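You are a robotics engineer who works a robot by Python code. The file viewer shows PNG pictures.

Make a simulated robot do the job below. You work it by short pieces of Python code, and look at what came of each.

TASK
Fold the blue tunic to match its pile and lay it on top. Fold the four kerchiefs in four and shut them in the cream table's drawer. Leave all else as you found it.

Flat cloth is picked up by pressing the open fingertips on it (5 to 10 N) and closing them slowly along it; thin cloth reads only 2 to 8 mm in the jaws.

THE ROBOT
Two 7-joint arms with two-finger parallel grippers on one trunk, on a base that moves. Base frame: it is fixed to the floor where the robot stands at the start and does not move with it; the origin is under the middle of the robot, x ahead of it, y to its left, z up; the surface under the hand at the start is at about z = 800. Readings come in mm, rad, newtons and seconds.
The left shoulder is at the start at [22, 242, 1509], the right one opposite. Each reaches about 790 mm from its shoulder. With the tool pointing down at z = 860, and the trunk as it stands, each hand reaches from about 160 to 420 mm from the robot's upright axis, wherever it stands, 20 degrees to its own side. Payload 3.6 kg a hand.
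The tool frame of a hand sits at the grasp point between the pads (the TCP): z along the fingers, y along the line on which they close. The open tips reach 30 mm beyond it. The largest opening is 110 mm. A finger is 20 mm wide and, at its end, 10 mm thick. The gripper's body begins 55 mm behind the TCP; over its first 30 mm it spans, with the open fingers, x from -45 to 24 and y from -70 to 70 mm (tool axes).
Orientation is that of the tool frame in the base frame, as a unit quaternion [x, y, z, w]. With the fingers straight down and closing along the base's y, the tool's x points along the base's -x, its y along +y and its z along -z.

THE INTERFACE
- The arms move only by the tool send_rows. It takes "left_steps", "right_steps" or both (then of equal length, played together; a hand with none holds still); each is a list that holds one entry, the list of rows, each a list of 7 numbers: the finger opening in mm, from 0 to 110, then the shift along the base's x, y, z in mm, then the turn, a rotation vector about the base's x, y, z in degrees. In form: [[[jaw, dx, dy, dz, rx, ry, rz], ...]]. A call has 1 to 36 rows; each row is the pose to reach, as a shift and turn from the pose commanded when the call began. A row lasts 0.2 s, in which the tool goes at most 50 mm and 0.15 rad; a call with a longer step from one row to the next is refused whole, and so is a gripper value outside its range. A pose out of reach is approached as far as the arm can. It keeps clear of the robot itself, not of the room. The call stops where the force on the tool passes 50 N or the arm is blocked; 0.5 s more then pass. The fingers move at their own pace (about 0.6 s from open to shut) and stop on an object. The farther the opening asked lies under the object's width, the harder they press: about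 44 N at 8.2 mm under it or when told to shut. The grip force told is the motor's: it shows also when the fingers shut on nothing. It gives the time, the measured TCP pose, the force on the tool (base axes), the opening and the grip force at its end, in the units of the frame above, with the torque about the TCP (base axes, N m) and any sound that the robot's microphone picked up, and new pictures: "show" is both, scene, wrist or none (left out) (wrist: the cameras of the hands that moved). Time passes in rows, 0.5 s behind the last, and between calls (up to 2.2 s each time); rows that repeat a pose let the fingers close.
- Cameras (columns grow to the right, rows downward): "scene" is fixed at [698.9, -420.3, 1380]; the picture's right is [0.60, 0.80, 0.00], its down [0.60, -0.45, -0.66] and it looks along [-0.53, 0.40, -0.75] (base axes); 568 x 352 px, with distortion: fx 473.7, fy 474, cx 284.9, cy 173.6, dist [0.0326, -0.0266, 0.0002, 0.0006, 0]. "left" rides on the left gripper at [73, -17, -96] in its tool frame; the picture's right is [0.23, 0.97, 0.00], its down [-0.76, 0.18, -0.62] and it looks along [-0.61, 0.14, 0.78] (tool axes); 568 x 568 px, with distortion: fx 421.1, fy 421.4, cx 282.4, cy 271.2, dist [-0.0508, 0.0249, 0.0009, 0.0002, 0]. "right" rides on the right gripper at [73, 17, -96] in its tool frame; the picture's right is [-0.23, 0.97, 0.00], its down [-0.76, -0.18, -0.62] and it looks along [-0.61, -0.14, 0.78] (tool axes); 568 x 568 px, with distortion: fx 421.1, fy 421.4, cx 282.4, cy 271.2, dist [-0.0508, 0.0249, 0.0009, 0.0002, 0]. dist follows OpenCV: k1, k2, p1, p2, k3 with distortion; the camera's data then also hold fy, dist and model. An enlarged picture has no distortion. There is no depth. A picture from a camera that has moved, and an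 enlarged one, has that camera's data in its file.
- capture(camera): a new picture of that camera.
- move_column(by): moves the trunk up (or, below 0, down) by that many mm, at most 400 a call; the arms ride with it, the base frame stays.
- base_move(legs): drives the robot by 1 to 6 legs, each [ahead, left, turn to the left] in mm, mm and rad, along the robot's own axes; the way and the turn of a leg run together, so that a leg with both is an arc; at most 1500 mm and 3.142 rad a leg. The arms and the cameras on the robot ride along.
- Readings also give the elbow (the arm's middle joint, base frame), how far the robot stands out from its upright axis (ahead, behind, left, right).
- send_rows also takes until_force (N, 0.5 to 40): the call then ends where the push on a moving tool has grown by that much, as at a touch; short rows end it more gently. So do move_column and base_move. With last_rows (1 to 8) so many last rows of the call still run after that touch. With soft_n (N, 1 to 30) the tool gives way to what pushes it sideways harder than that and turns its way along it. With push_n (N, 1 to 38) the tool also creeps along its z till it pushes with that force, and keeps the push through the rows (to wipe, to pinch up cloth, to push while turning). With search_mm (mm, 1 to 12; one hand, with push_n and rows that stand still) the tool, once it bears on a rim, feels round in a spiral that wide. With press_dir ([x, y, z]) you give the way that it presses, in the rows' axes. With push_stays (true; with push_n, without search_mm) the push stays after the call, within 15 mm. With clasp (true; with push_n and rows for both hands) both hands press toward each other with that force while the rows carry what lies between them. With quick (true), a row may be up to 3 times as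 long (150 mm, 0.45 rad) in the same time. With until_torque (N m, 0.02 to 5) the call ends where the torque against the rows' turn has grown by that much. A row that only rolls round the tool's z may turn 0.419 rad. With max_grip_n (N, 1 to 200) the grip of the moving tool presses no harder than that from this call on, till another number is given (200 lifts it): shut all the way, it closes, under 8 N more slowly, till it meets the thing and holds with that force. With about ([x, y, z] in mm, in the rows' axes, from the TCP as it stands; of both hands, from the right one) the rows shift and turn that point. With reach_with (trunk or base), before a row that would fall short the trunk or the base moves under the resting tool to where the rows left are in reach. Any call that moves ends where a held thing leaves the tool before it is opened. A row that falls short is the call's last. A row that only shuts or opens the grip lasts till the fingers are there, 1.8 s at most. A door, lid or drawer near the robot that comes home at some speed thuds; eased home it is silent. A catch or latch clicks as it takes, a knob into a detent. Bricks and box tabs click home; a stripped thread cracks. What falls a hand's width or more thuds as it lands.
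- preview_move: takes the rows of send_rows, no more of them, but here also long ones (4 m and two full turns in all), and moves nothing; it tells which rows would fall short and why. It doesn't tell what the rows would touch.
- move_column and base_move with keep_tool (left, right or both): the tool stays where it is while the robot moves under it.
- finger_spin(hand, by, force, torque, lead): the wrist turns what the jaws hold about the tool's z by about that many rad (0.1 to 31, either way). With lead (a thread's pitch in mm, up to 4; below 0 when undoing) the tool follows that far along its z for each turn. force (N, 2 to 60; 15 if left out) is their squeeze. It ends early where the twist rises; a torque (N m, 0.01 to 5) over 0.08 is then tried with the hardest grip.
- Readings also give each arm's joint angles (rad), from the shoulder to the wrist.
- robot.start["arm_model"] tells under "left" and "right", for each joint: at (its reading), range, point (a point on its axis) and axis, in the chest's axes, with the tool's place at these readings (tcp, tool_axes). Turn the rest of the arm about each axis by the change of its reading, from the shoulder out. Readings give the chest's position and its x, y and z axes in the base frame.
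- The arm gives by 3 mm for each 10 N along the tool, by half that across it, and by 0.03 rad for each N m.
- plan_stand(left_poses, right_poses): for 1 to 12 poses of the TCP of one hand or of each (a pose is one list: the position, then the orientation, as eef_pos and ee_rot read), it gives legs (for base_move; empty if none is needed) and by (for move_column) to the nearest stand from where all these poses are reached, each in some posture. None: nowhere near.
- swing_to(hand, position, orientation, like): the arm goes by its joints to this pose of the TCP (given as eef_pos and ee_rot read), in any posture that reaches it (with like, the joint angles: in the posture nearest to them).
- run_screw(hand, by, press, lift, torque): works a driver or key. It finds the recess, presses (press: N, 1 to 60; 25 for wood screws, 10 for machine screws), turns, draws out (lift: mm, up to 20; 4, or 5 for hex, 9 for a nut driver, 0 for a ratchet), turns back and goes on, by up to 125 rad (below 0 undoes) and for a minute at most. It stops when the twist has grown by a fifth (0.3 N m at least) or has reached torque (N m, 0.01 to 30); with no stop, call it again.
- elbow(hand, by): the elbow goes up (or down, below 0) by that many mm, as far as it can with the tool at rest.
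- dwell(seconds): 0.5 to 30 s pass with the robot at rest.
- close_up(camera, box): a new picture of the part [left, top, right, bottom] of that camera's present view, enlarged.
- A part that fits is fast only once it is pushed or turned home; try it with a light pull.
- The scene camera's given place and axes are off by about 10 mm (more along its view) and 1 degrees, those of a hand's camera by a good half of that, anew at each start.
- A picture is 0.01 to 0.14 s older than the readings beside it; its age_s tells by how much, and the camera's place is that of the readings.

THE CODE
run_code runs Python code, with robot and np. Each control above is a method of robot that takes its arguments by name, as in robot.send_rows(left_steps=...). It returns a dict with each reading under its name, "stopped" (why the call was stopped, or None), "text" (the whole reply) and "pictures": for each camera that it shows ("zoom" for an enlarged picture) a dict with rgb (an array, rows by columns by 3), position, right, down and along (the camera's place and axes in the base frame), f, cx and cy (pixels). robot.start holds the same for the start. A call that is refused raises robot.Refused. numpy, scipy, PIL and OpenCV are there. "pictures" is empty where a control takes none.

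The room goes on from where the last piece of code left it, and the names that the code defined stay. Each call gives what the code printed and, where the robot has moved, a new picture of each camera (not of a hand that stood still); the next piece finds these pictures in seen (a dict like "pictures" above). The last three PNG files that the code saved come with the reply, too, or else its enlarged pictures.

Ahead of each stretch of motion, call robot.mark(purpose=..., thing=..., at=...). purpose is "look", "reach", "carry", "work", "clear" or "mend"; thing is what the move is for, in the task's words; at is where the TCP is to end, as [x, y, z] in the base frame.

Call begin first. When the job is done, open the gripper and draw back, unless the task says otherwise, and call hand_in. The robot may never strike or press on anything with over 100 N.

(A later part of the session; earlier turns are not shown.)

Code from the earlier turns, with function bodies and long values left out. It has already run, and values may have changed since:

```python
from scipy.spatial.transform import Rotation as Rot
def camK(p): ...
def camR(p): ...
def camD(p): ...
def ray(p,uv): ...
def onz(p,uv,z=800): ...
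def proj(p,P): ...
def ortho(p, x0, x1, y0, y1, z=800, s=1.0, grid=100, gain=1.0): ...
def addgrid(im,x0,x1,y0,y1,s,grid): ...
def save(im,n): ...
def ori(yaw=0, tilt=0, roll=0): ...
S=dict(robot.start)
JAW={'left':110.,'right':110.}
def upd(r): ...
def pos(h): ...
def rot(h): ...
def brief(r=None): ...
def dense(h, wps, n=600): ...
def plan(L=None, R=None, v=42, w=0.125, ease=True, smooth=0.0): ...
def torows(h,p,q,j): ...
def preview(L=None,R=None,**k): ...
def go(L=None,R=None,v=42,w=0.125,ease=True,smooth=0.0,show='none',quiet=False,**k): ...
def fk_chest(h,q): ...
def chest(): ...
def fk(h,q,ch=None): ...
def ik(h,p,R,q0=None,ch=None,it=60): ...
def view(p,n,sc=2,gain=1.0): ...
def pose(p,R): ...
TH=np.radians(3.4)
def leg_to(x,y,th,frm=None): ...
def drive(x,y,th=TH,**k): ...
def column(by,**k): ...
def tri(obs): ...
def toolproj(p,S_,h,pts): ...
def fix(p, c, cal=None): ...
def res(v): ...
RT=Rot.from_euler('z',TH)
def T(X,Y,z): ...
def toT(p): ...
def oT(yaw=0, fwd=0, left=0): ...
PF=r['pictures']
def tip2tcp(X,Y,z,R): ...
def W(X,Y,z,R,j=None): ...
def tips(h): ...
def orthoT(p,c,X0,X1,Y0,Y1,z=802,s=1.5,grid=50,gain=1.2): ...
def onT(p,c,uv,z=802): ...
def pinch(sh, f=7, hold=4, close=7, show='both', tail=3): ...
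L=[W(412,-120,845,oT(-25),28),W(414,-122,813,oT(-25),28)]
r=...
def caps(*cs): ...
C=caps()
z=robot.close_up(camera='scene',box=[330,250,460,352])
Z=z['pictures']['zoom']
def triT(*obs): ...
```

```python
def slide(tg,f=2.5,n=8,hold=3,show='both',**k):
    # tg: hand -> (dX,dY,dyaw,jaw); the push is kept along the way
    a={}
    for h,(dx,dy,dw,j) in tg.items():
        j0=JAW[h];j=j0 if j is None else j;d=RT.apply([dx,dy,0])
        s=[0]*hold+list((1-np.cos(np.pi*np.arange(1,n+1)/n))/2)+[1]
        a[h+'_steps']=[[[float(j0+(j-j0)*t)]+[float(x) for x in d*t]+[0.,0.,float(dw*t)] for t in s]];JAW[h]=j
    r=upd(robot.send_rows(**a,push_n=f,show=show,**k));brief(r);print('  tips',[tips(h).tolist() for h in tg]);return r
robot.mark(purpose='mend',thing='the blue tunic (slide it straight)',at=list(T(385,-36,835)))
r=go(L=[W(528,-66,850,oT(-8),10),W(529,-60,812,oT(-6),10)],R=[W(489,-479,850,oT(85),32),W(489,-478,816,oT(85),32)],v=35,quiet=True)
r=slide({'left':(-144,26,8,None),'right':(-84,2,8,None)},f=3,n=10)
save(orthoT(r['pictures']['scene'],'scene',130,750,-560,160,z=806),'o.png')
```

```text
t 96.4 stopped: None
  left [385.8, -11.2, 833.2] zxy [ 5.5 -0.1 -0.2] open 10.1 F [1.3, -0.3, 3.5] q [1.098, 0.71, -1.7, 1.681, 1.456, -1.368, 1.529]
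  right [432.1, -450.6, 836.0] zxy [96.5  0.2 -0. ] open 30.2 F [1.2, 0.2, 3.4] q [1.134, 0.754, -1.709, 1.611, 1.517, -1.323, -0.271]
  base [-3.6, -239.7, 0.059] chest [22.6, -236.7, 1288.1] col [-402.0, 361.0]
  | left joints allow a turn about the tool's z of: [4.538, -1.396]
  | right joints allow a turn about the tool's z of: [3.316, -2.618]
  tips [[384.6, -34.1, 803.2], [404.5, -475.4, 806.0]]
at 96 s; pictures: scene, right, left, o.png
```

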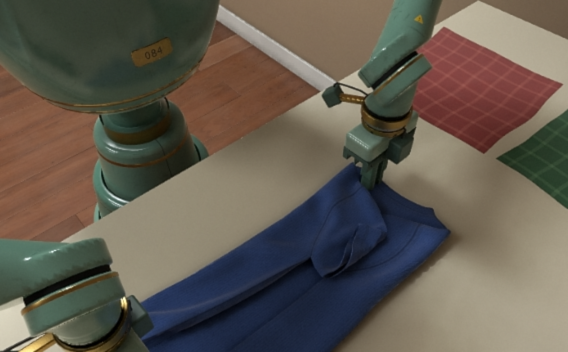

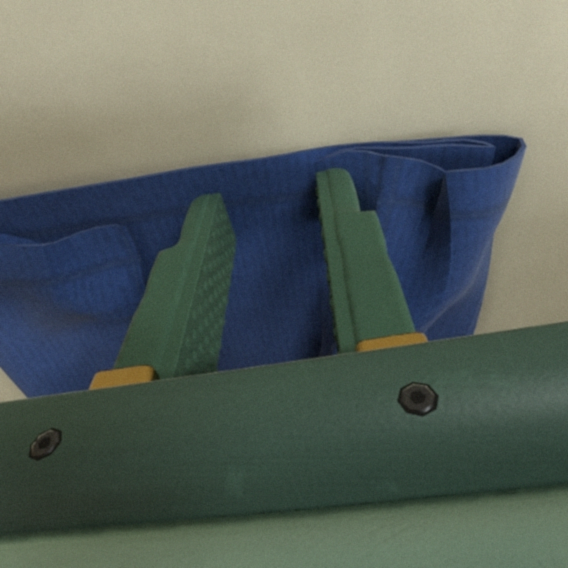

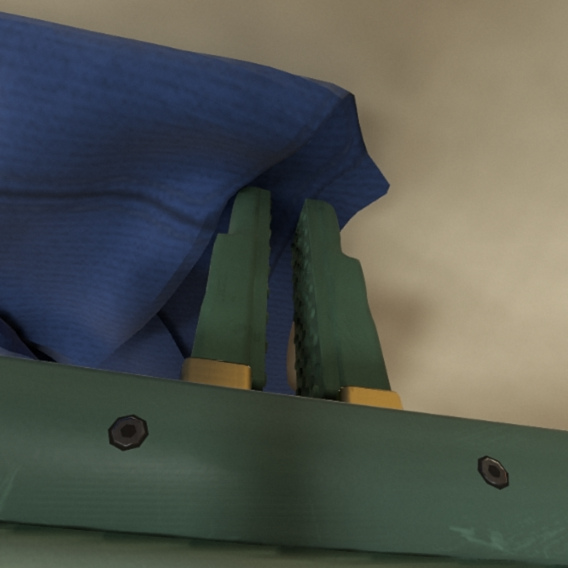

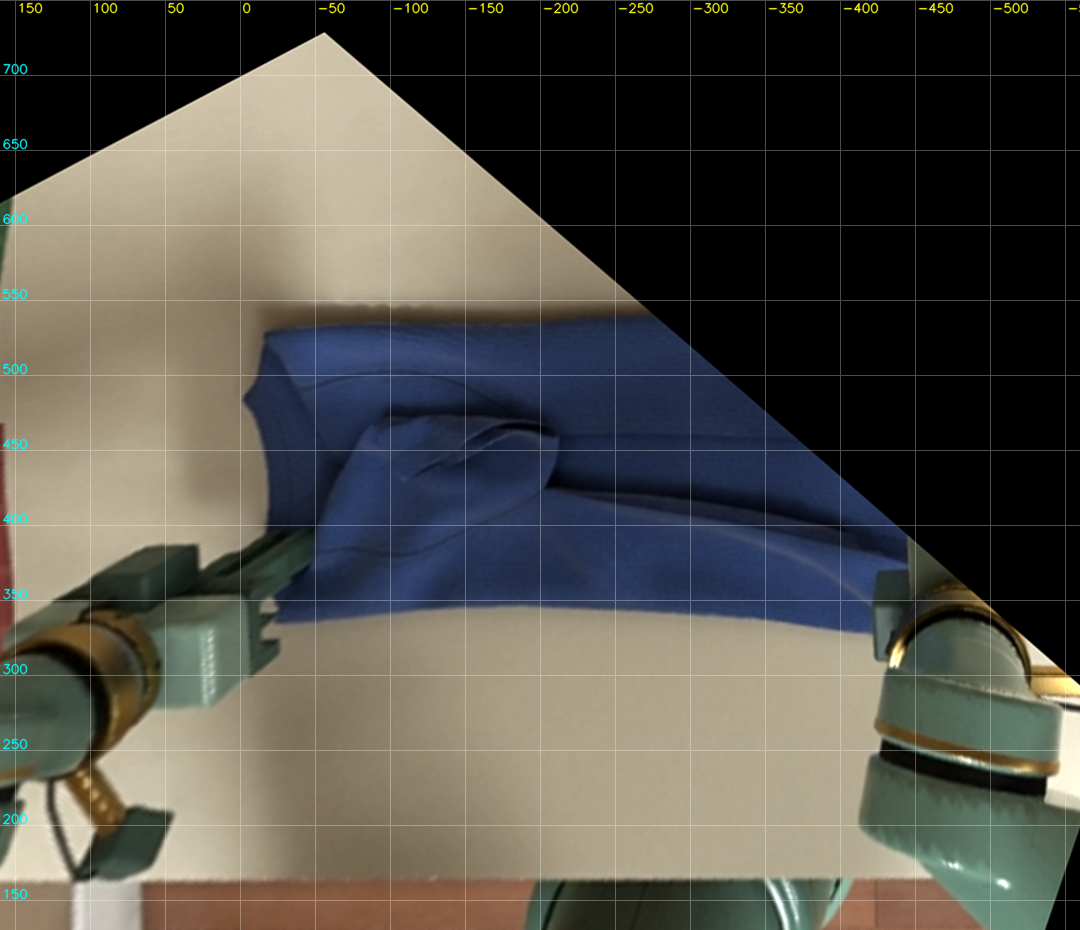

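```python
save(orthoT(r['pictures']['right'],'right',290,560,-540,-340,z=806,s=4,grid=20,gain=1.5),'or.png')
save(orthoT(r['pictures']['left'],'left',300,500,-180,40,z=808,s=4,grid=20,gain=1.6),'ol.png')
```

```text
at 96 s; pictures: or.png, ol.png
```

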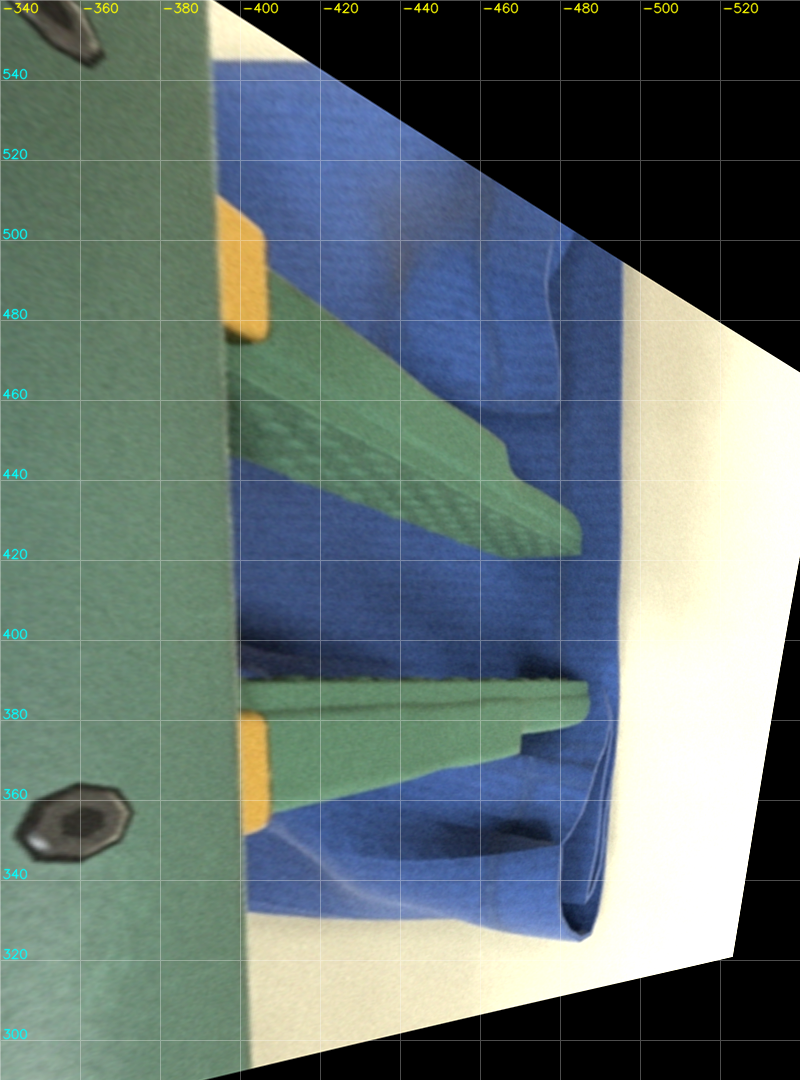

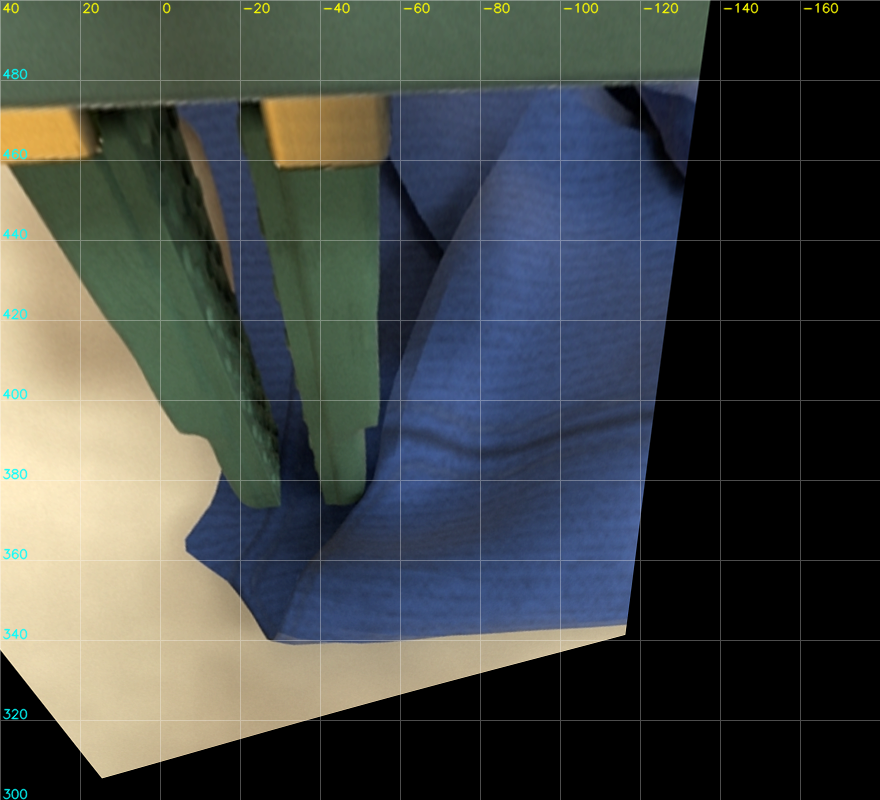

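```python
robot.mark(purpose='mend',thing='the blue tunic (narrow the hem)',at=list(T(447,-476,836)))
r=go(R=[W(404.5,-475.5,824,oT(92),32),W(422,-472,826,oT(90),76),W(422,-472,813,oT(90),76)],v=8,quiet=True)
r=slide({'right':(22,0,0,32)},f=2.5,n=8)
save(orthoT(r['pictures']['right'],'right',290,560,-540,-340,z=806,s=4,grid=20,gain=1.5),'or.png')
save(orthoT(r['pictures']['scene'],'scene',130,750,-560,160,z=806),'o.png')
```

```text
t 101.4 stopped: None
  left [385.3, -11.1, 833.2] zxy [ 5.5 -0.1 -0.1] open 10.1 F [1.2, -0.3, 3.1] q [1.098, 0.71, -1.7, 1.681, 1.457, -1.368, 1.529]
  right [471.5, -444.7, 836.8] zxy [93.4  0.2 -0.3] open 30.4 F [-1.1, -0.7, 3.2] q [1.147, 0.668, -1.669, 1.433, 1.59, -1.332, -0.332]
  base [-3.6, -239.7, 0.059] chest [22.3, -236.7, 1288.1] col [-402.0, 361.0]
  | right joints allow a turn about the tool's z of: [3.316, -2.618]
  tips [[444.2, -471.7, 806.8]]
at 101 s; pictures: scene, right, or.png, o.png
```

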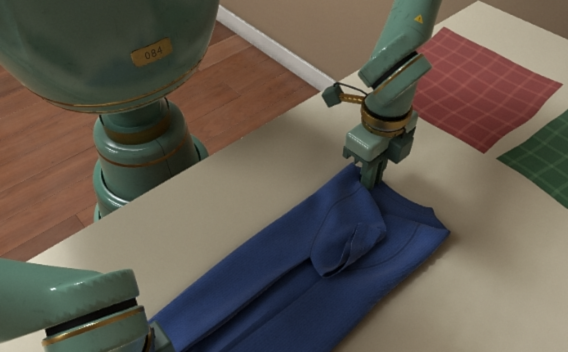

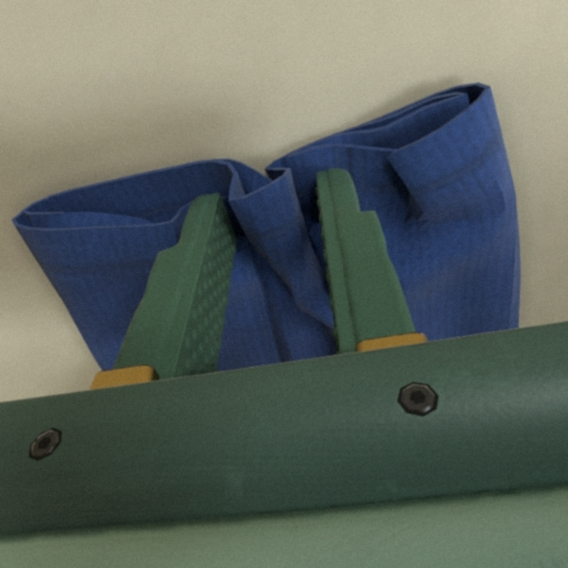

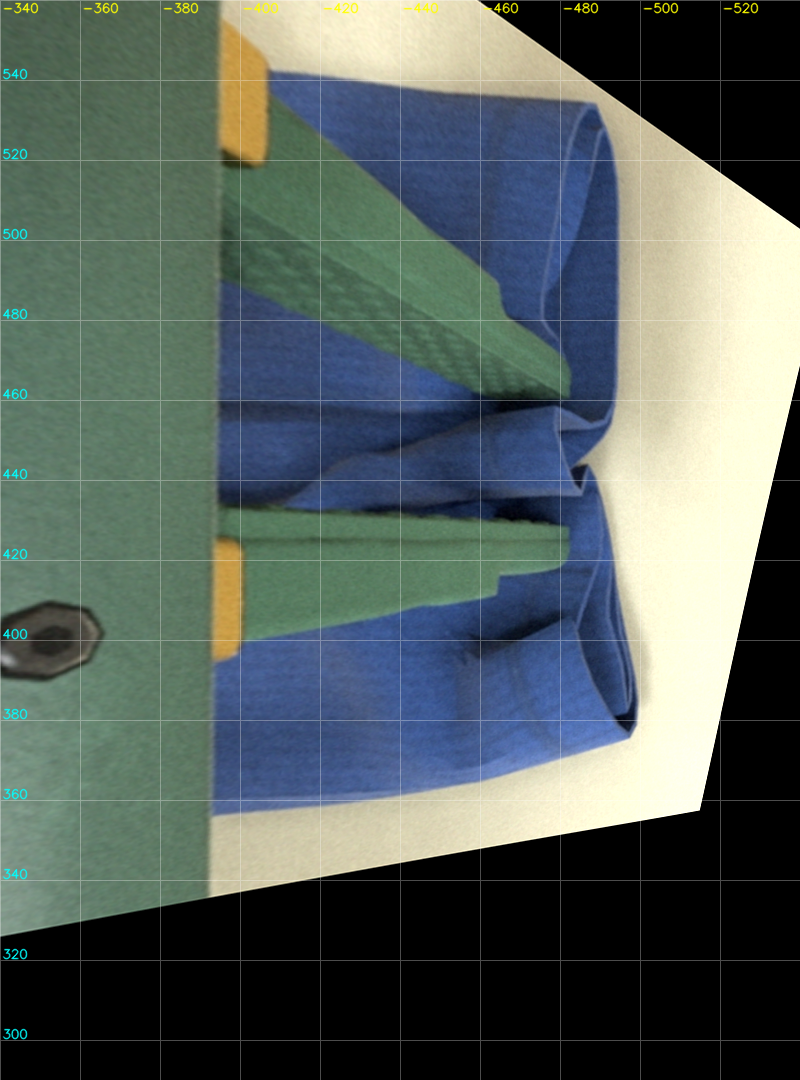

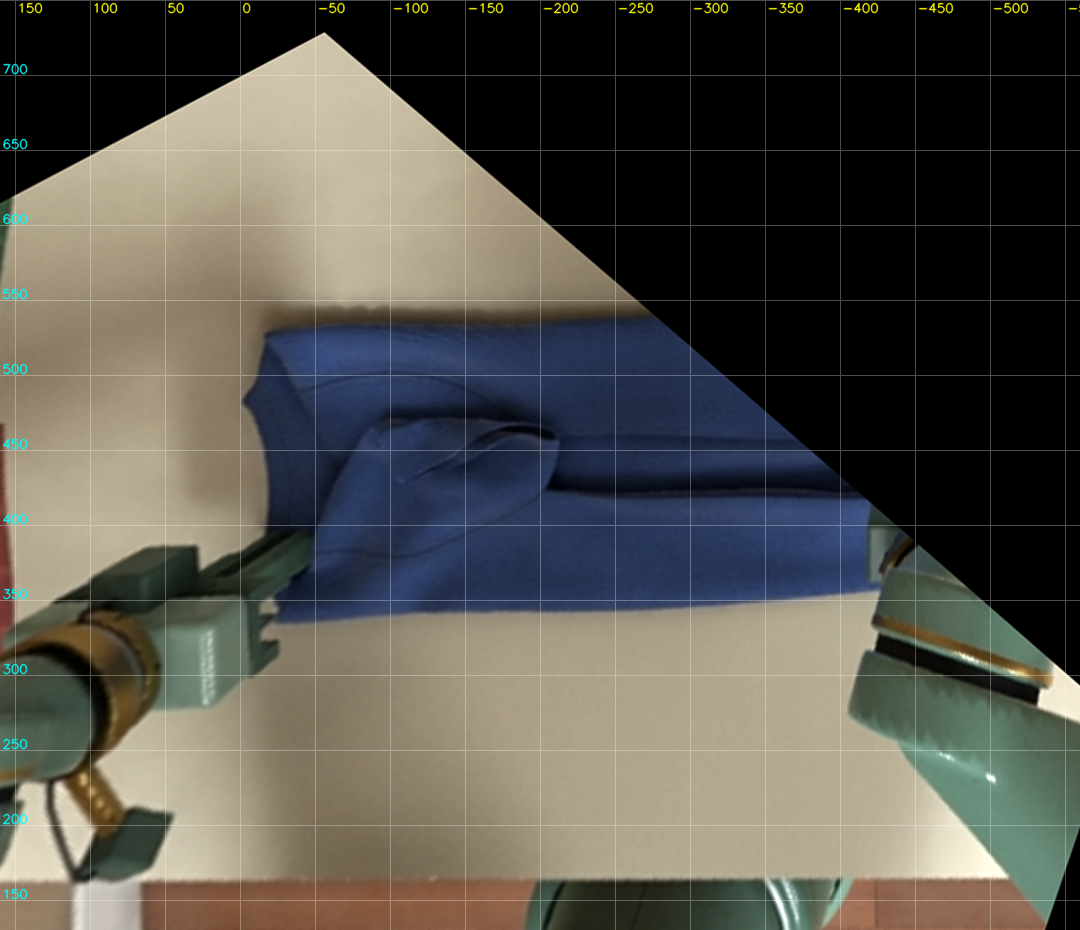

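```python
robot.mark(purpose='clear',thing='the blue tunic',at=list(T(440,-500,930)))
r=go(L=[W(385,-30,830,oT(2),10),W(400,-70,900,oT(-20),20)],R=[W(444,-472,835,oT(90),32),W(430,-490,900,oT(70),34)],v=30,show='both')
save(orthoT(r['pictures']['right'],'right',290,580,-540,-300,z=806,s=3.5,grid=20,gain=1.5),'or.png')
save(orthoT(r['pictures']['scene'],'scene',130,750,-560,160,z=806),'o.png')
save(orthoT(r['pictures']['left'],'left',300,580,-260,40,z=812,s=3.5,grid=20,gain=1.6),'ol.png')
```

```text
t 103.1 stopped: None
  left [404.3, -46.5, 929.1] zxy [-16.6   0.3   0.2] open 20.0 F [0.3, 0.1, -0.2] q [1.297, 0.679, -1.669, 1.819, 1.698, -1.604, 1.323]
  right [458.0, -464.5, 929.1] zxy [73.4 -0.4  0.2] open 33.3 F [-0.3, -0.4, 0.0] q [1.314, 0.845, -1.662, 1.73, 1.728, -1.52, 0.162]
  base [-3.6, -239.7, 0.059] chest [22.7, -236.7, 1288.1] col [-402.0, 361.0]
  | left joints allow a turn about the tool's z of: [4.363, -1.745]
  | right joints allow a turn about the tool's z of: [2.793, -3.142]
at 103 s; pictures: scene, right, left, or.png, o.png, ol.png
```

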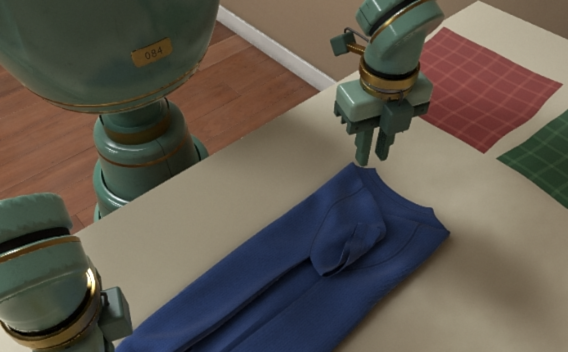

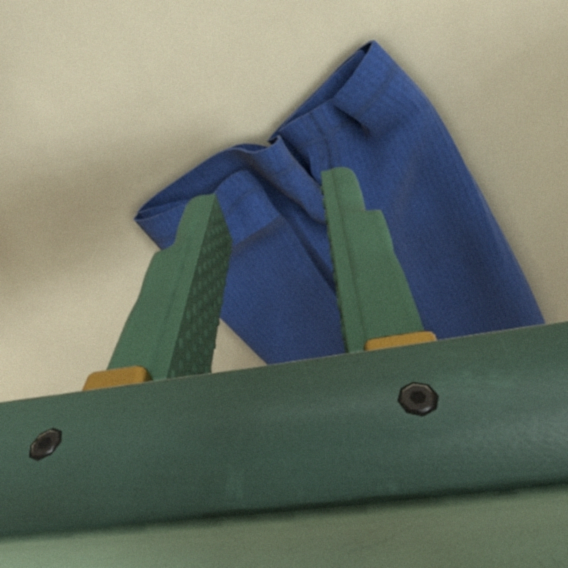

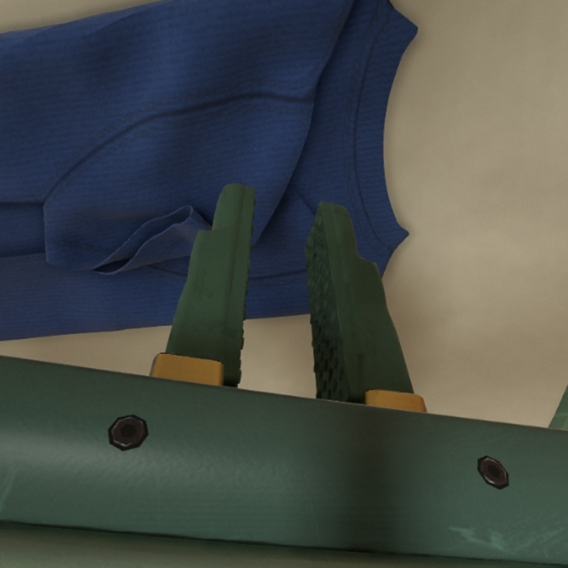

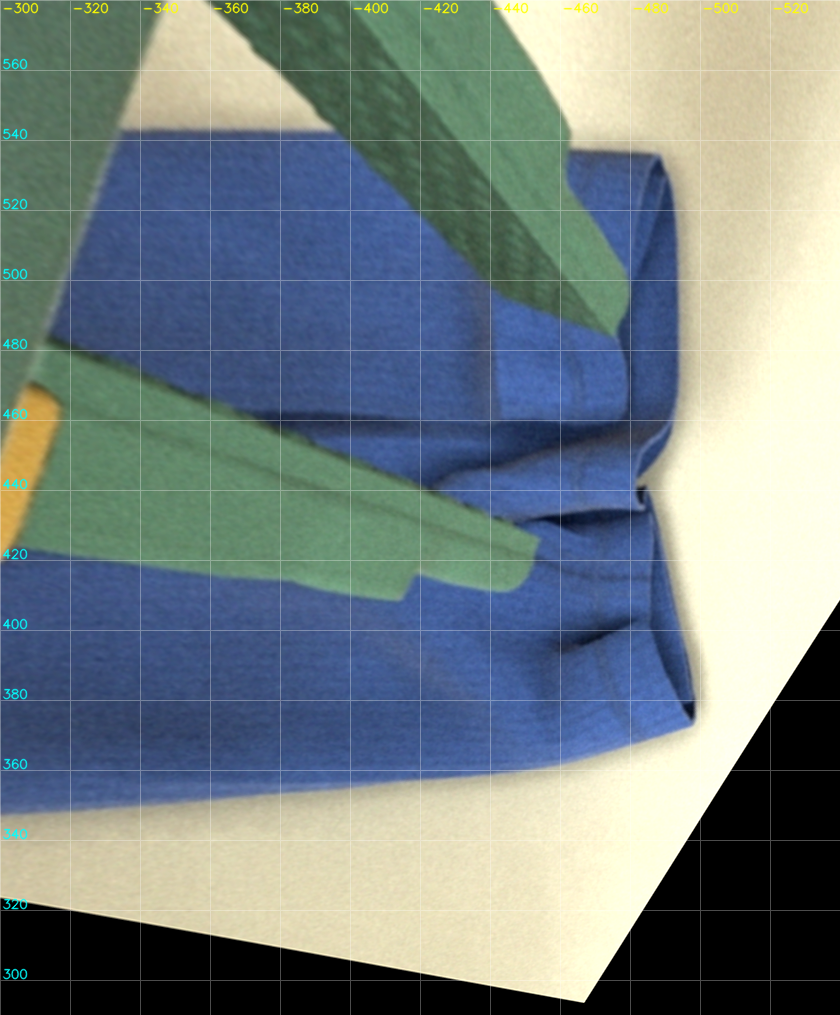

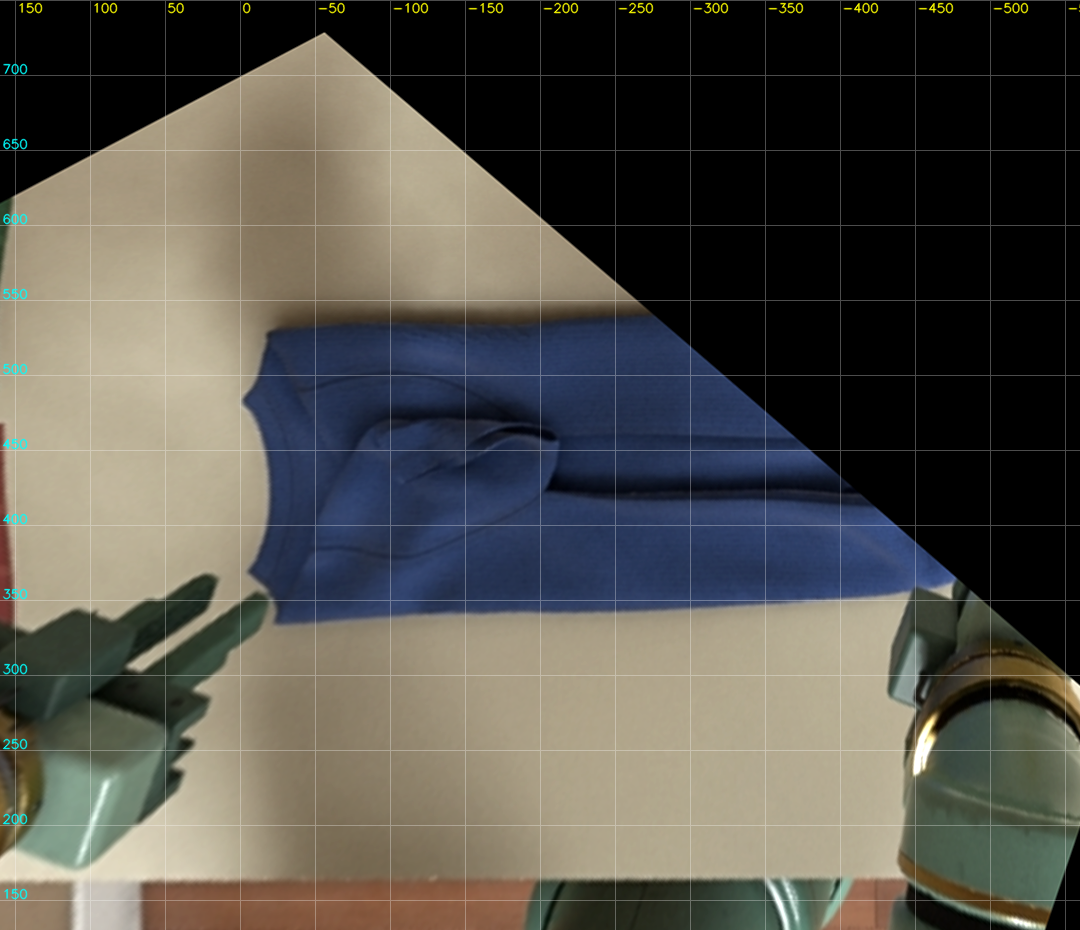

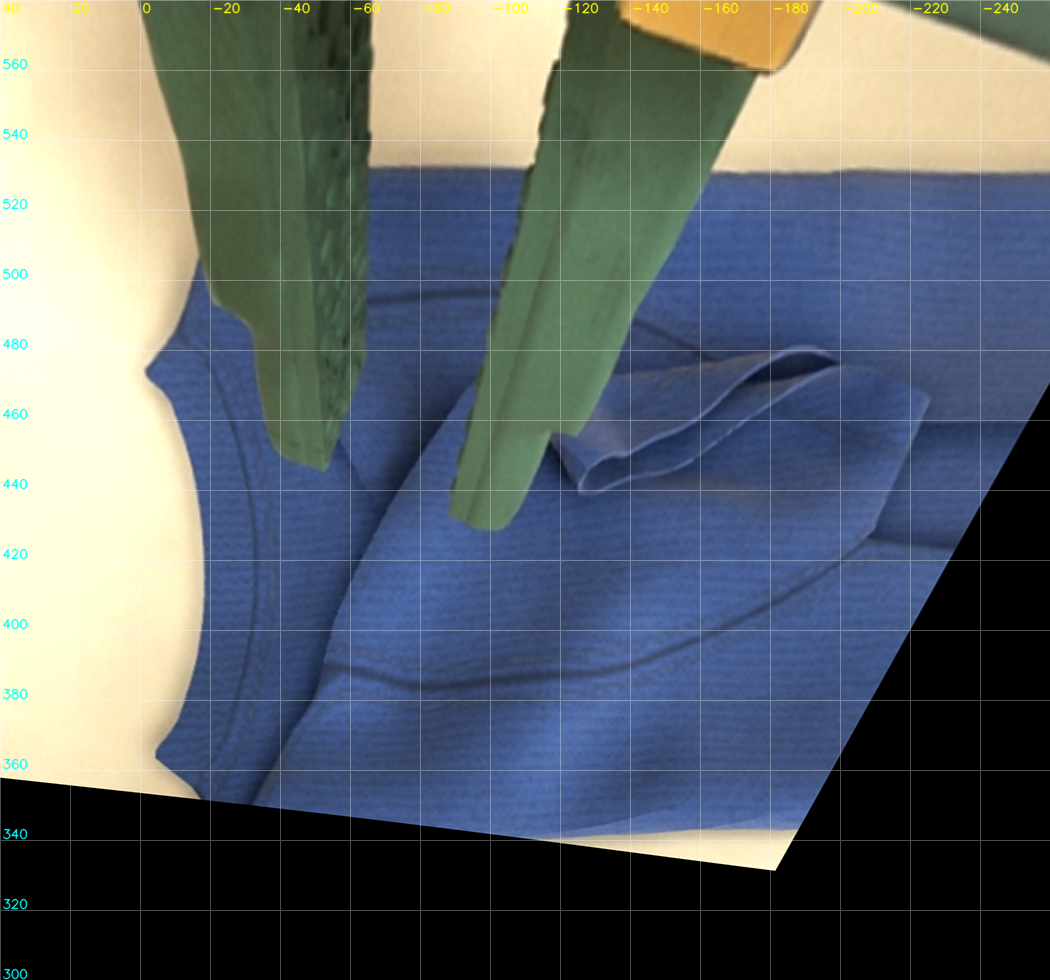

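```python
robot.mark(purpose='mend',thing='the blue tunic (flatten the cuff and the hem pleat)',at=list(T(462,-130,838)))
r=go(L=[W(413,-128,850,oT(-88),4),W(414,-130,820,oT(-88),4)],R=[W(443,-473,850,oT(90),34),W(443,-472,816,oT(90),34)],v=35,quiet=True)
r=slide({'left':(45,1,0,94),'right':(-17,0,0,68)},f=2.5,n=10)
a=tips('left');b=tips('right')
r=go(L=[W(a[0],a[1],840,oT(-88),94),W(450,-80,900,oT(-70),50)],R=[W(b[0],b[1],840,oT(90),68),W(420,-480,900,oT(70),40)],v=35,show='both')
save(orthoT(r['pictures']['right'],'right',290,580,-540,-300,z=806,s=3.5,grid=20,gain=1.5),'or.png')
save(orthoT(r['pictures']['scene'],'scene',130,750,-560,160,z=806),'o.png')
save(orthoT(r['pictures']['left'],'left',300,580,-260,40,z=812,s=3.5,grid=20,gain=1.6),'ol.png')
```

```text
t 109.5 stopped: None
  left [465.4, -100.9, 839.3] zxy [-84.6  -0.2  -0.2] open 94.5 F [-0.4, -0.1, 1.6] q [1.121, 0.347, -1.599, 1.262, 1.576, -1.466, -0.12]
  right [453.4, -445.3, 836.9] zxy [93.6  0.   0. ] open 67.3 F [1.0, -0.2, 3.1] q [1.121, 0.707, -1.656, 1.52, 1.546, -1.349, -0.272]
  base [-3.6, -239.7, 0.059] chest [22.5, -236.7, 1288.1] col [-402.0, 361.0]
  | left joints allow a turn about the tool's z of: [2.793, -3.142]
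  | right joints allow a turn about the tool's z of: [3.142, -2.618]
  tips [[458.5, -128.4, 809.3], [426.2, -471.4, 806.9]]
t 111.1 stopped: None
  left [454.5, -53.2, 929.6] zxy [-66.4   0.    0.2] open 49.6 F [0.2, -0.1, 0.0] q [1.276, 0.574, -1.585, 1.592, 1.744, -1.639, 0.326]
  right [447.6, -454.4, 928.5] zxy [73.3  0.2  0.1] open 40.3 F [-0.1, -0.5, -0.5] q [1.29, 0.84, -1.641, 1.765, 1.723, -1.545, 0.209]
  base [-3.6, -239.7, 0.059] chest [22.7, -236.6, 1288.1] col [-402.0, 361.0]
  | left joints allow a turn about the tool's z of: [3.316, -2.793]
  | right joints allow a turn about the tool's z of: [2.793, -3.142]
at 111 s; pictures: scene, right, left, or.png, o.png, ol.png
```

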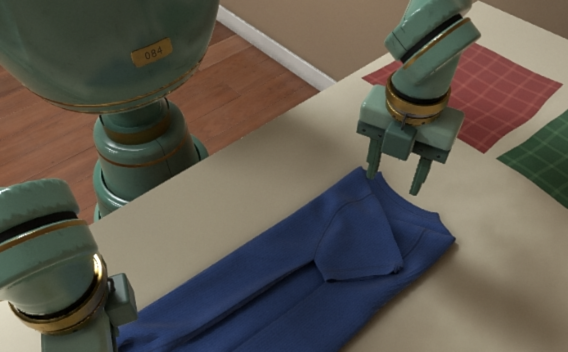

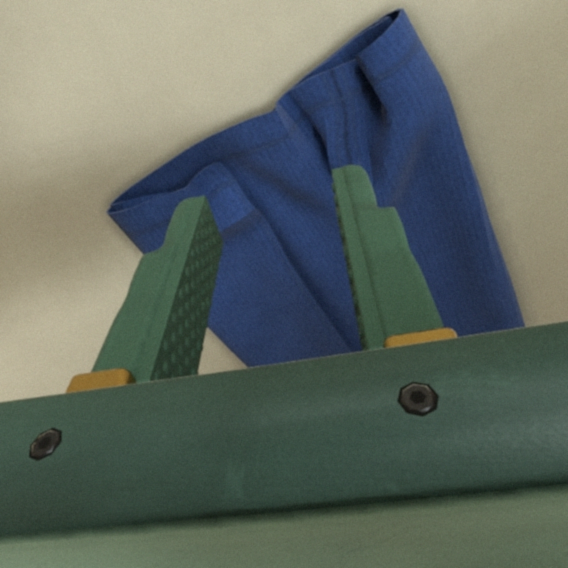

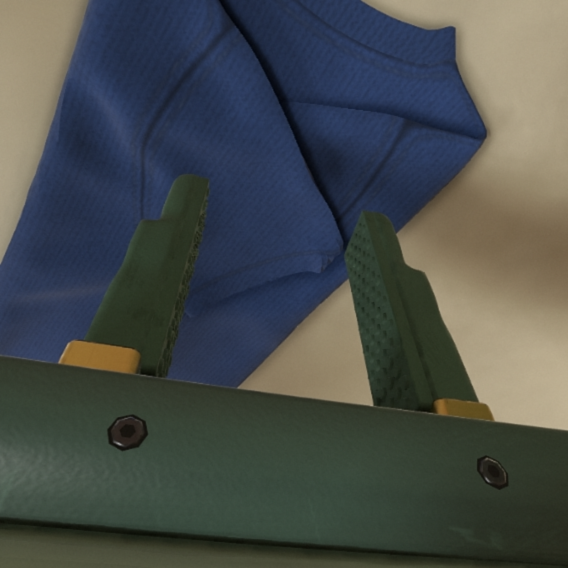

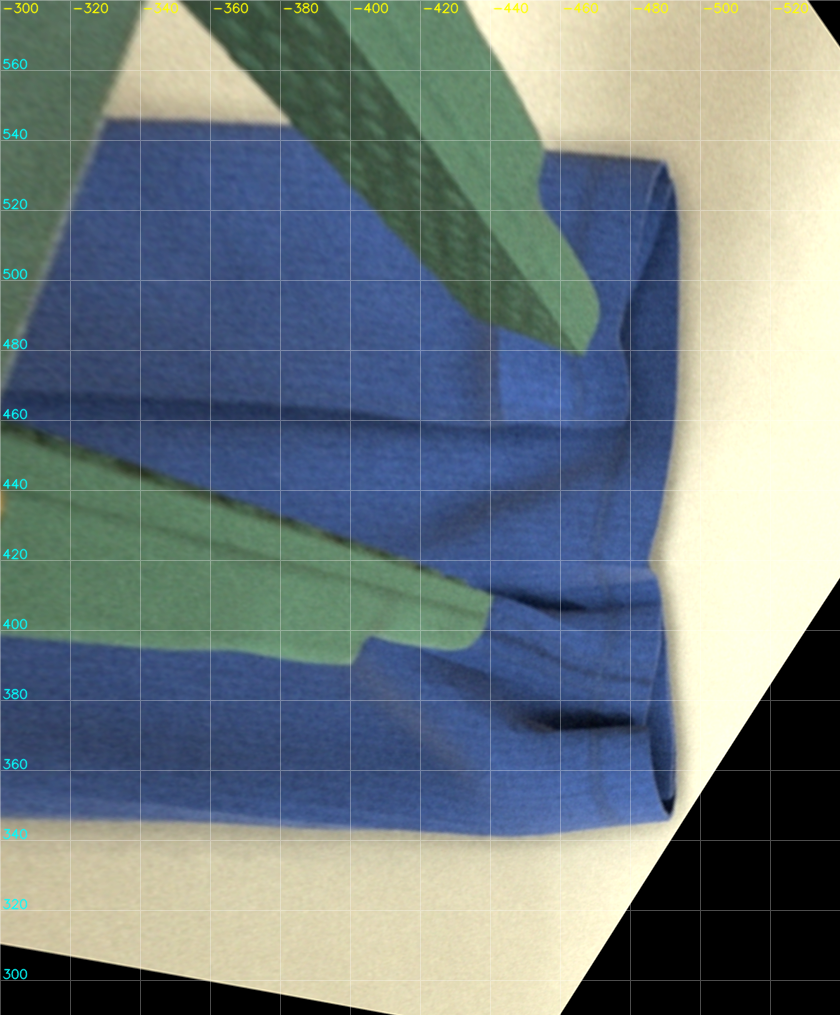

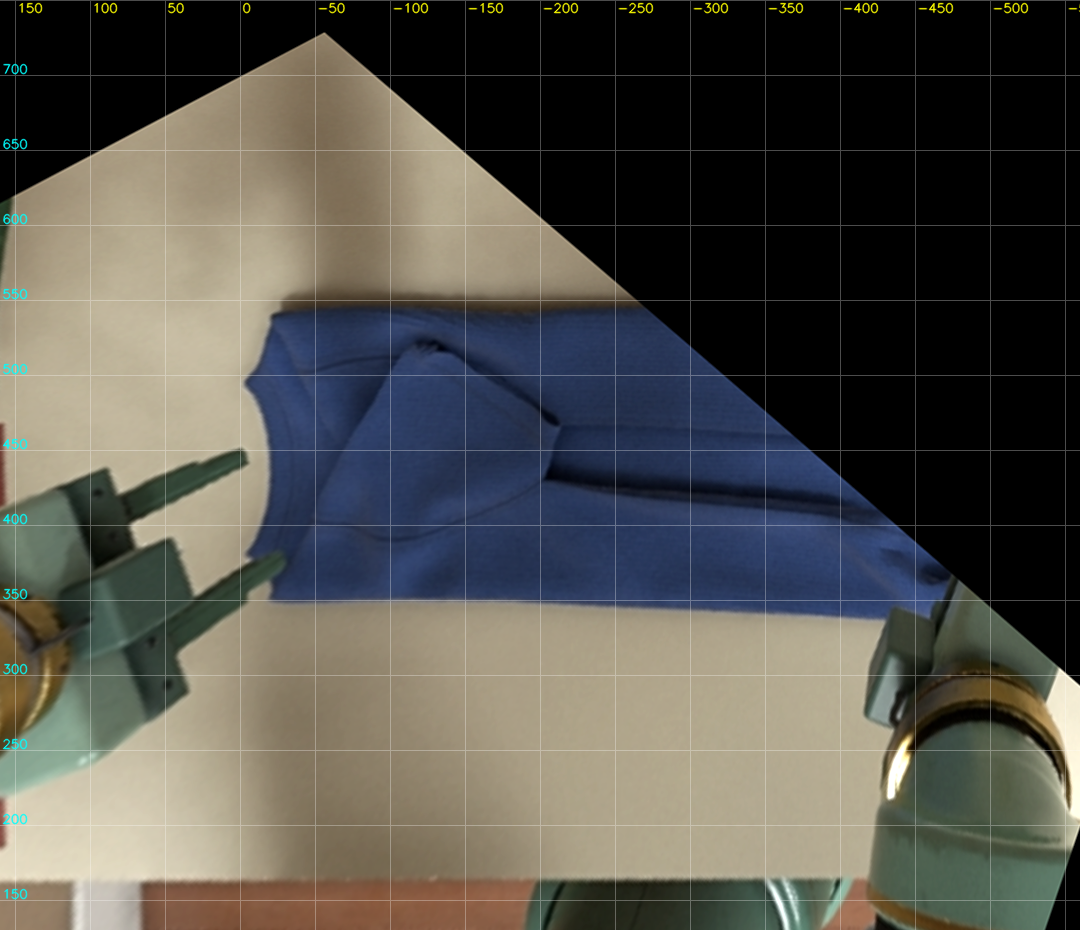

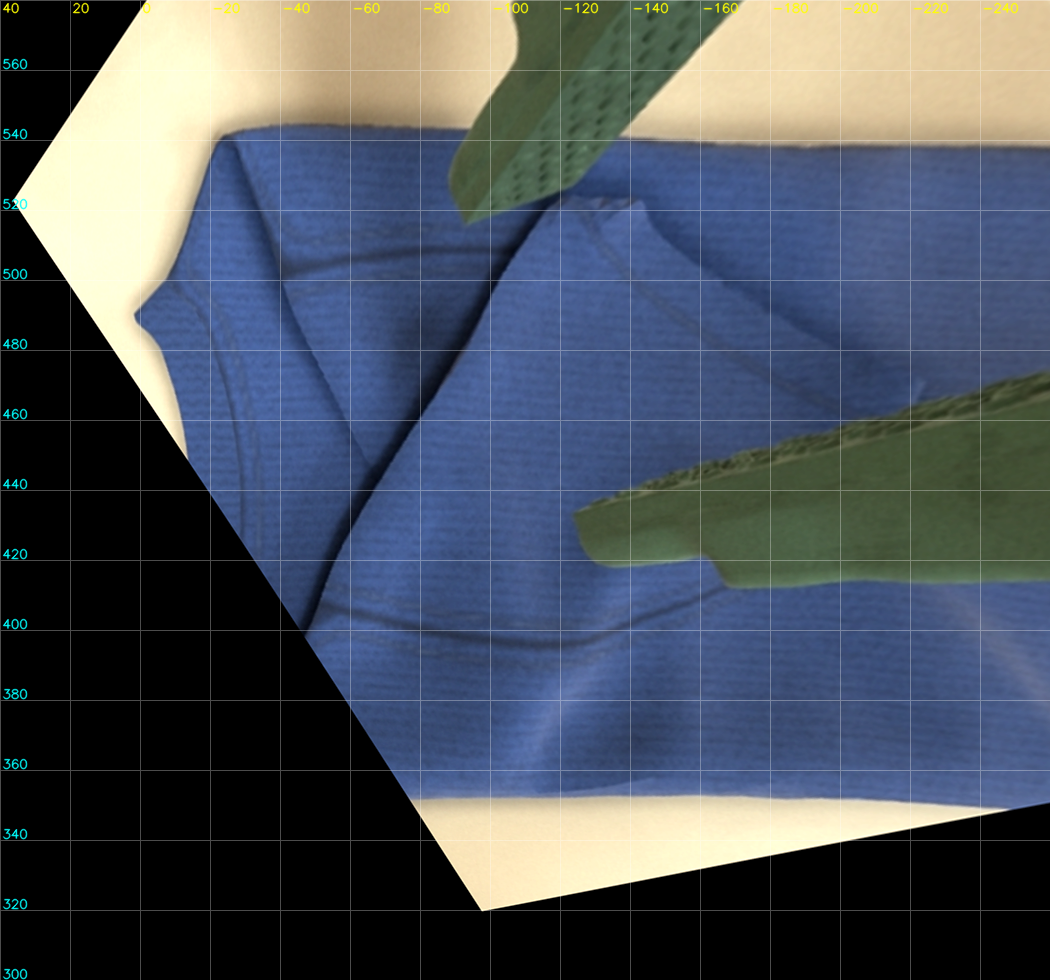

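```python
def baseT():
    x,y,t=S['robot x, y, heading'];p=toT([x,y,0]);return np.array([p[0],p[1],np.degrees(t-TH)])
def virt(w,B,dz=0):
    # a waypoint as seen from base pose B=(X,Y,deg), carried over to the present base pose
    p,R,j=w;b=baseT();D=Rot.from_euler('z',b[2]-B[2],degrees=True)
    return (T(b[0],b[1],0)+D.apply(p-T(B[0],B[1],0))+[0,0,dz],D*R,j)
def vpreview(B,L=None,R=None,dz=0,**k):
    return preview(L=[virt(w,B,dz) for w in L] if L else None,R=[virt(w,B,dz) for w in R] if R else None,**k)
print(baseT())
for B in[(-18,-400,-15),(-18,-420,-20),(-18,-450,-10)]:
  for yl,yr in[(0,0),(-15,10)]:
    print(B,yl,yr,end=' ')
    vpreview(B,L=[W(520,-380,900,oT(yl),32),W(520,-460,860,oT(yl),32),W(520,-460,805,oT(yl),32),W(520,-440,900,oT(yl),32),W(521,-350,990,oT(yl),32)],
           R=[W(360,-540,900,oT(yr),32),W(360,-460,860,oT(yr),32),W(360,-460,805,oT(yr),32),W(360,-440,900,oT(yr),32),W(361,-350,990,oT(yr),32)])
for B in[(-18,-150,-15),(-18,-100,-15),(-18,-50,-15)]:
  for ln in(-30,-50):
    print(B,ln,end=' ')
    vpreview(B,L=[W(523,-60,990,oT(-5)),W(523,-140,990,oT(-5)),W(525,-54,820,oT(-5,0,ln),32)],R=[W(363,-240,990,oT(5)),W(363,-140,990,oT(5)),W(365,-54,820,oT(5,0,ln),32)])
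```

```text
[ -17.8  -239.1    -0.02]
(-18, -400, -15) 0 0 22 rows: every row is in reach
(-18, -400, -15) -15 10 20 rows: every row is in reach
(-18, -420, -20) 0 0 23 rows: every row is in reach
(-18, -420, -20) -15 10 21 rows: every row is in reach
(-18, -450, -10) 0 0 21 rows: every row is in reach
(-18, -450, -10) -15 10 19 rows: every row is in reach
(-18, -150, -15) -30 20 rows: right hand would fall short: row 17, 18, 19, 20 (row 17: joint 2 at its end (1 is at the shoulder); short by 13.0 mm and 0.035 rad; no clear posture reaches the last pose from here; it does with the base 0.0 mm ahead and 100.0 to the left and the trunk moved by -150.0; with reach_with the robot looks for a place from which the rows are in reach)
(-18, -150, -15) -50 22 rows: right hand would fall short: row 17, 18, 19, 20, 21, 22 (row 17: joint 2 at its end (1 is at the shoulder); short by 9.0 mm and 0.035 rad; no clear posture reaches the last pose from here; it does with the base 0.0 mm ahead and 200.0 to the left and the trunk moved by -150.0; with reach_with the robot looks for a place from which the rows are in reach)
(-18, -100, -15) -30 20 rows: right hand would fall short: row 18, 19, 20 (row 18: joint 2 at its end (1 is at the shoulder); short by 8.0 mm and 0.017 rad; no clear posture reaches the last pose from here; it does with the base 0.0 mm ahead and 100.0 to the left; it does with the tool turned by [0.471, -0.157, 0.175] rad about the base axes; with reach_with the robot looks for a place from which the rows are in reach)
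(-18, -100, -15) -50 22 rows: right hand would fall short: row 19, 20, 21, 22 (row 19: joint 2 at its end (1 is at the shoulder); short by 31.0 mm and 0.122 rad; no clear posture reaches the last pose from here; it does with the base 0.0 mm ahead and 200.0 to the left; with reach_with the robot looks for a place from which the rows are in reach)
(-18, -50, -15) -30 20 rows: right hand would fall short: row 19, 20 (row 19: joint 2 at its end (1 is at the shoulder); short by 9.0 mm and 0.017 rad; no clear posture reaches the last pose from here; it does with the base 71.0 mm ahead and 71.0 to the left; it does with the tool turned by [0.244, -0.07, 0.087] rad about the base axes; with reach_with the robot looks for a place from which the rows are in reach)
(-18, -50, -15) -50 22 rows: right hand would fall short: row 20, 21, 22 (row 20: joint 2 at its end (1 is at the shoulder); short by 28.0 mm and 0.122 rad; no clear posture reaches the last pose from here; it does with the base 0.0 mm ahead and 100.0 to the left and the trunk moved by -150.0; with reach_with the robot looks for a place from which the rows are in reach)
at 111 s; pictures: scene
```

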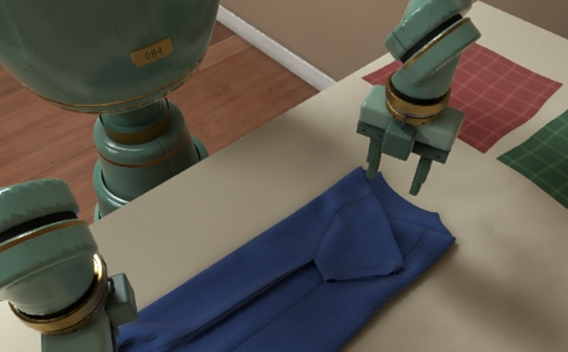

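```python
for B in[(-18,-110,-5),(-18,-60,-5),(-18,-60,0),(-18,-10,-5),(-18,-110,0)]:
  for ln in(-20,-35):
    print(B,ln,end=' ')
    vpreview(B,L=[W(523,-60,990,oT(-5)),W(523,-140,990,oT(-5)),W(525,-54,820,oT(-5,0,ln),32)],R=[W(363,-240,990,oT(5)),W(363,-140,990,oT(5)),W(365,-54,820,oT(5,0,ln),32)])
for B in[(-18,-420,-5),(-18,-450,-5),(-18,-480,-5)]:
    yl=yr=0;print(B,end=' ')
    vpreview(B,L=[W(520,-380,900,oT(yl),32),W(520,-460,860,oT(yl),32),W(520,-460,805,oT(yl),32),W(520,-440,900,oT(yl),32),W(521,-400,990,oT(yl),32)],
           R=[W(360,-540,900,oT(yr),32),W(360,-460,860,oT(yr),32),W(360,-460,805,oT(yr),32),W(360,-440,900,oT(yr),32),W(361,-400,990,oT(yr),32)])
```

```text
(-18, -110, -5) -20 18 rows: every row is in reach
(-18, -110, -5) -35 19 rows: right hand would fall short: row 18, 19 (row 18: joint 2 at its end (1 is at the shoulder); short by 25.0 mm and 0.07 rad; no clear posture reaches the last pose from here; it does with the base 71.0 mm ahead and 71.0 to the left; it does with the tool turned by [0.436, -0.209, 0.192] rad about the base axes; with reach_with the robot looks for a place from which the rows are in reach)
(-18, -60, -5) -20 18 rows: every row is in reach
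(-18, -60, -5) -35 19 rows: right hand would fall short: row 19 (row 19: joint 2 at its end (1 is at the shoulder); short by 10.0 mm and 0.035 rad; the last pose is in reach with the trunk moved by -100.0 mm; with reach_with the robot looks for a place from which the rows are in reach)
(-18, -60, 0) -20 18 rows: every row is in reach
(-18, -60, 0) -35 18 rows: every row is in reach
(-18, -10, -5) -20 18 rows: every row is in reach
(-18, -10, -5) -35 19 rows: every row is in reach
(-18, -110, 0) -20 18 rows: every row is in reach
(-18, -110, 0) -35 18 rows: right hand would fall short: row 17, 18 (row 17: joint 2 at its end (1 is at the shoulder); short by 5.0 mm and 0.017 rad; the last pose is in reach with the trunk moved by -150.0 mm; with reach_with the robot looks for a place from which the rows are in reach)
(-18, -420, -5) 20 rows: every row is in reach
(-18, -450, -5) 20 rows: every row is in reach
(-18, -480, -5) 20 rows: every row is in reach
at 111 s; pictures: scene
```

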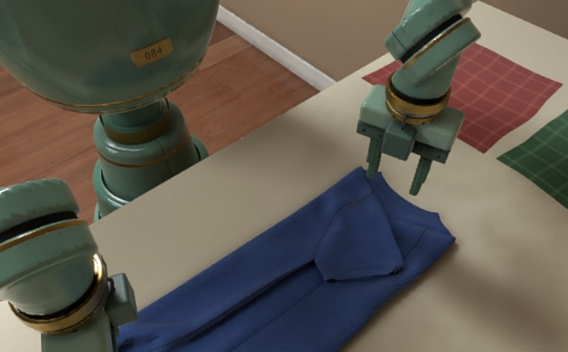

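```python
ps=fix(seen['scene'],'scene')
view(seen['scene'],'s.png',3,1.5)
pts=np.array([[3,60],[20,83],[45,98],[75,105],[110,104],[140,95],[170,79],[195,58]],float)
for z in(900,950,1000,1050,1100):
    P=onz(ps,pts,z)[:,:2];A=np.c_[2*P,np.ones(len(P))];c=np.linalg.lstsq(A,(P**2).sum(1),rcond=None)[0]
    print(z,'centre',c[:2],'r',np.sqrt(c[2]+c[:2]@c[:2]))
pl=fix(PF['left'],'left')
for uv in[(11,289),(0,287),(20,262),(0,325)]:
    print(uv,[toT(onz(pl,[uv],zz)[0]).tolist() for zz in(770,730,700,650)])
```

```text
900 centre [-100.86 -222.41] r 173.79041925241583
950 centre [ -18.69 -242.7 ] r 156.10582244206736
1000 centre [  63.49 -262.95] r 138.3769344563456
1050 centre [ 145.63 -283.25] r 120.68472816112252
1100 centre [ 227.9 -303.6] r 102.92094711560355
(11, 289) [[147.3, -570.5, 770.0], [157.4, -620.6, 730.0], [165.0, -658.2, 700.0], [177.6, -721.0, 650.0]]
(0, 287) [[133.6, -573.5, 770.0], [142.4, -623.9, 730.0], [149.1, -661.8, 700.0], [160.2, -724.9, 650.0]]
(20, 262) [[136.4, -509.2, 770.0], [145.6, -553.8, 730.0], [152.4, -587.3, 700.0], [163.7, -643.1, 650.0]]
(0, 325) [[165.1, -664.3, 770.0], [176.7, -722.9, 730.0], [185.5, -766.9, 700.0], [200.1, -840.0, 650.0]]
at 111 s; pictures: s.png
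```

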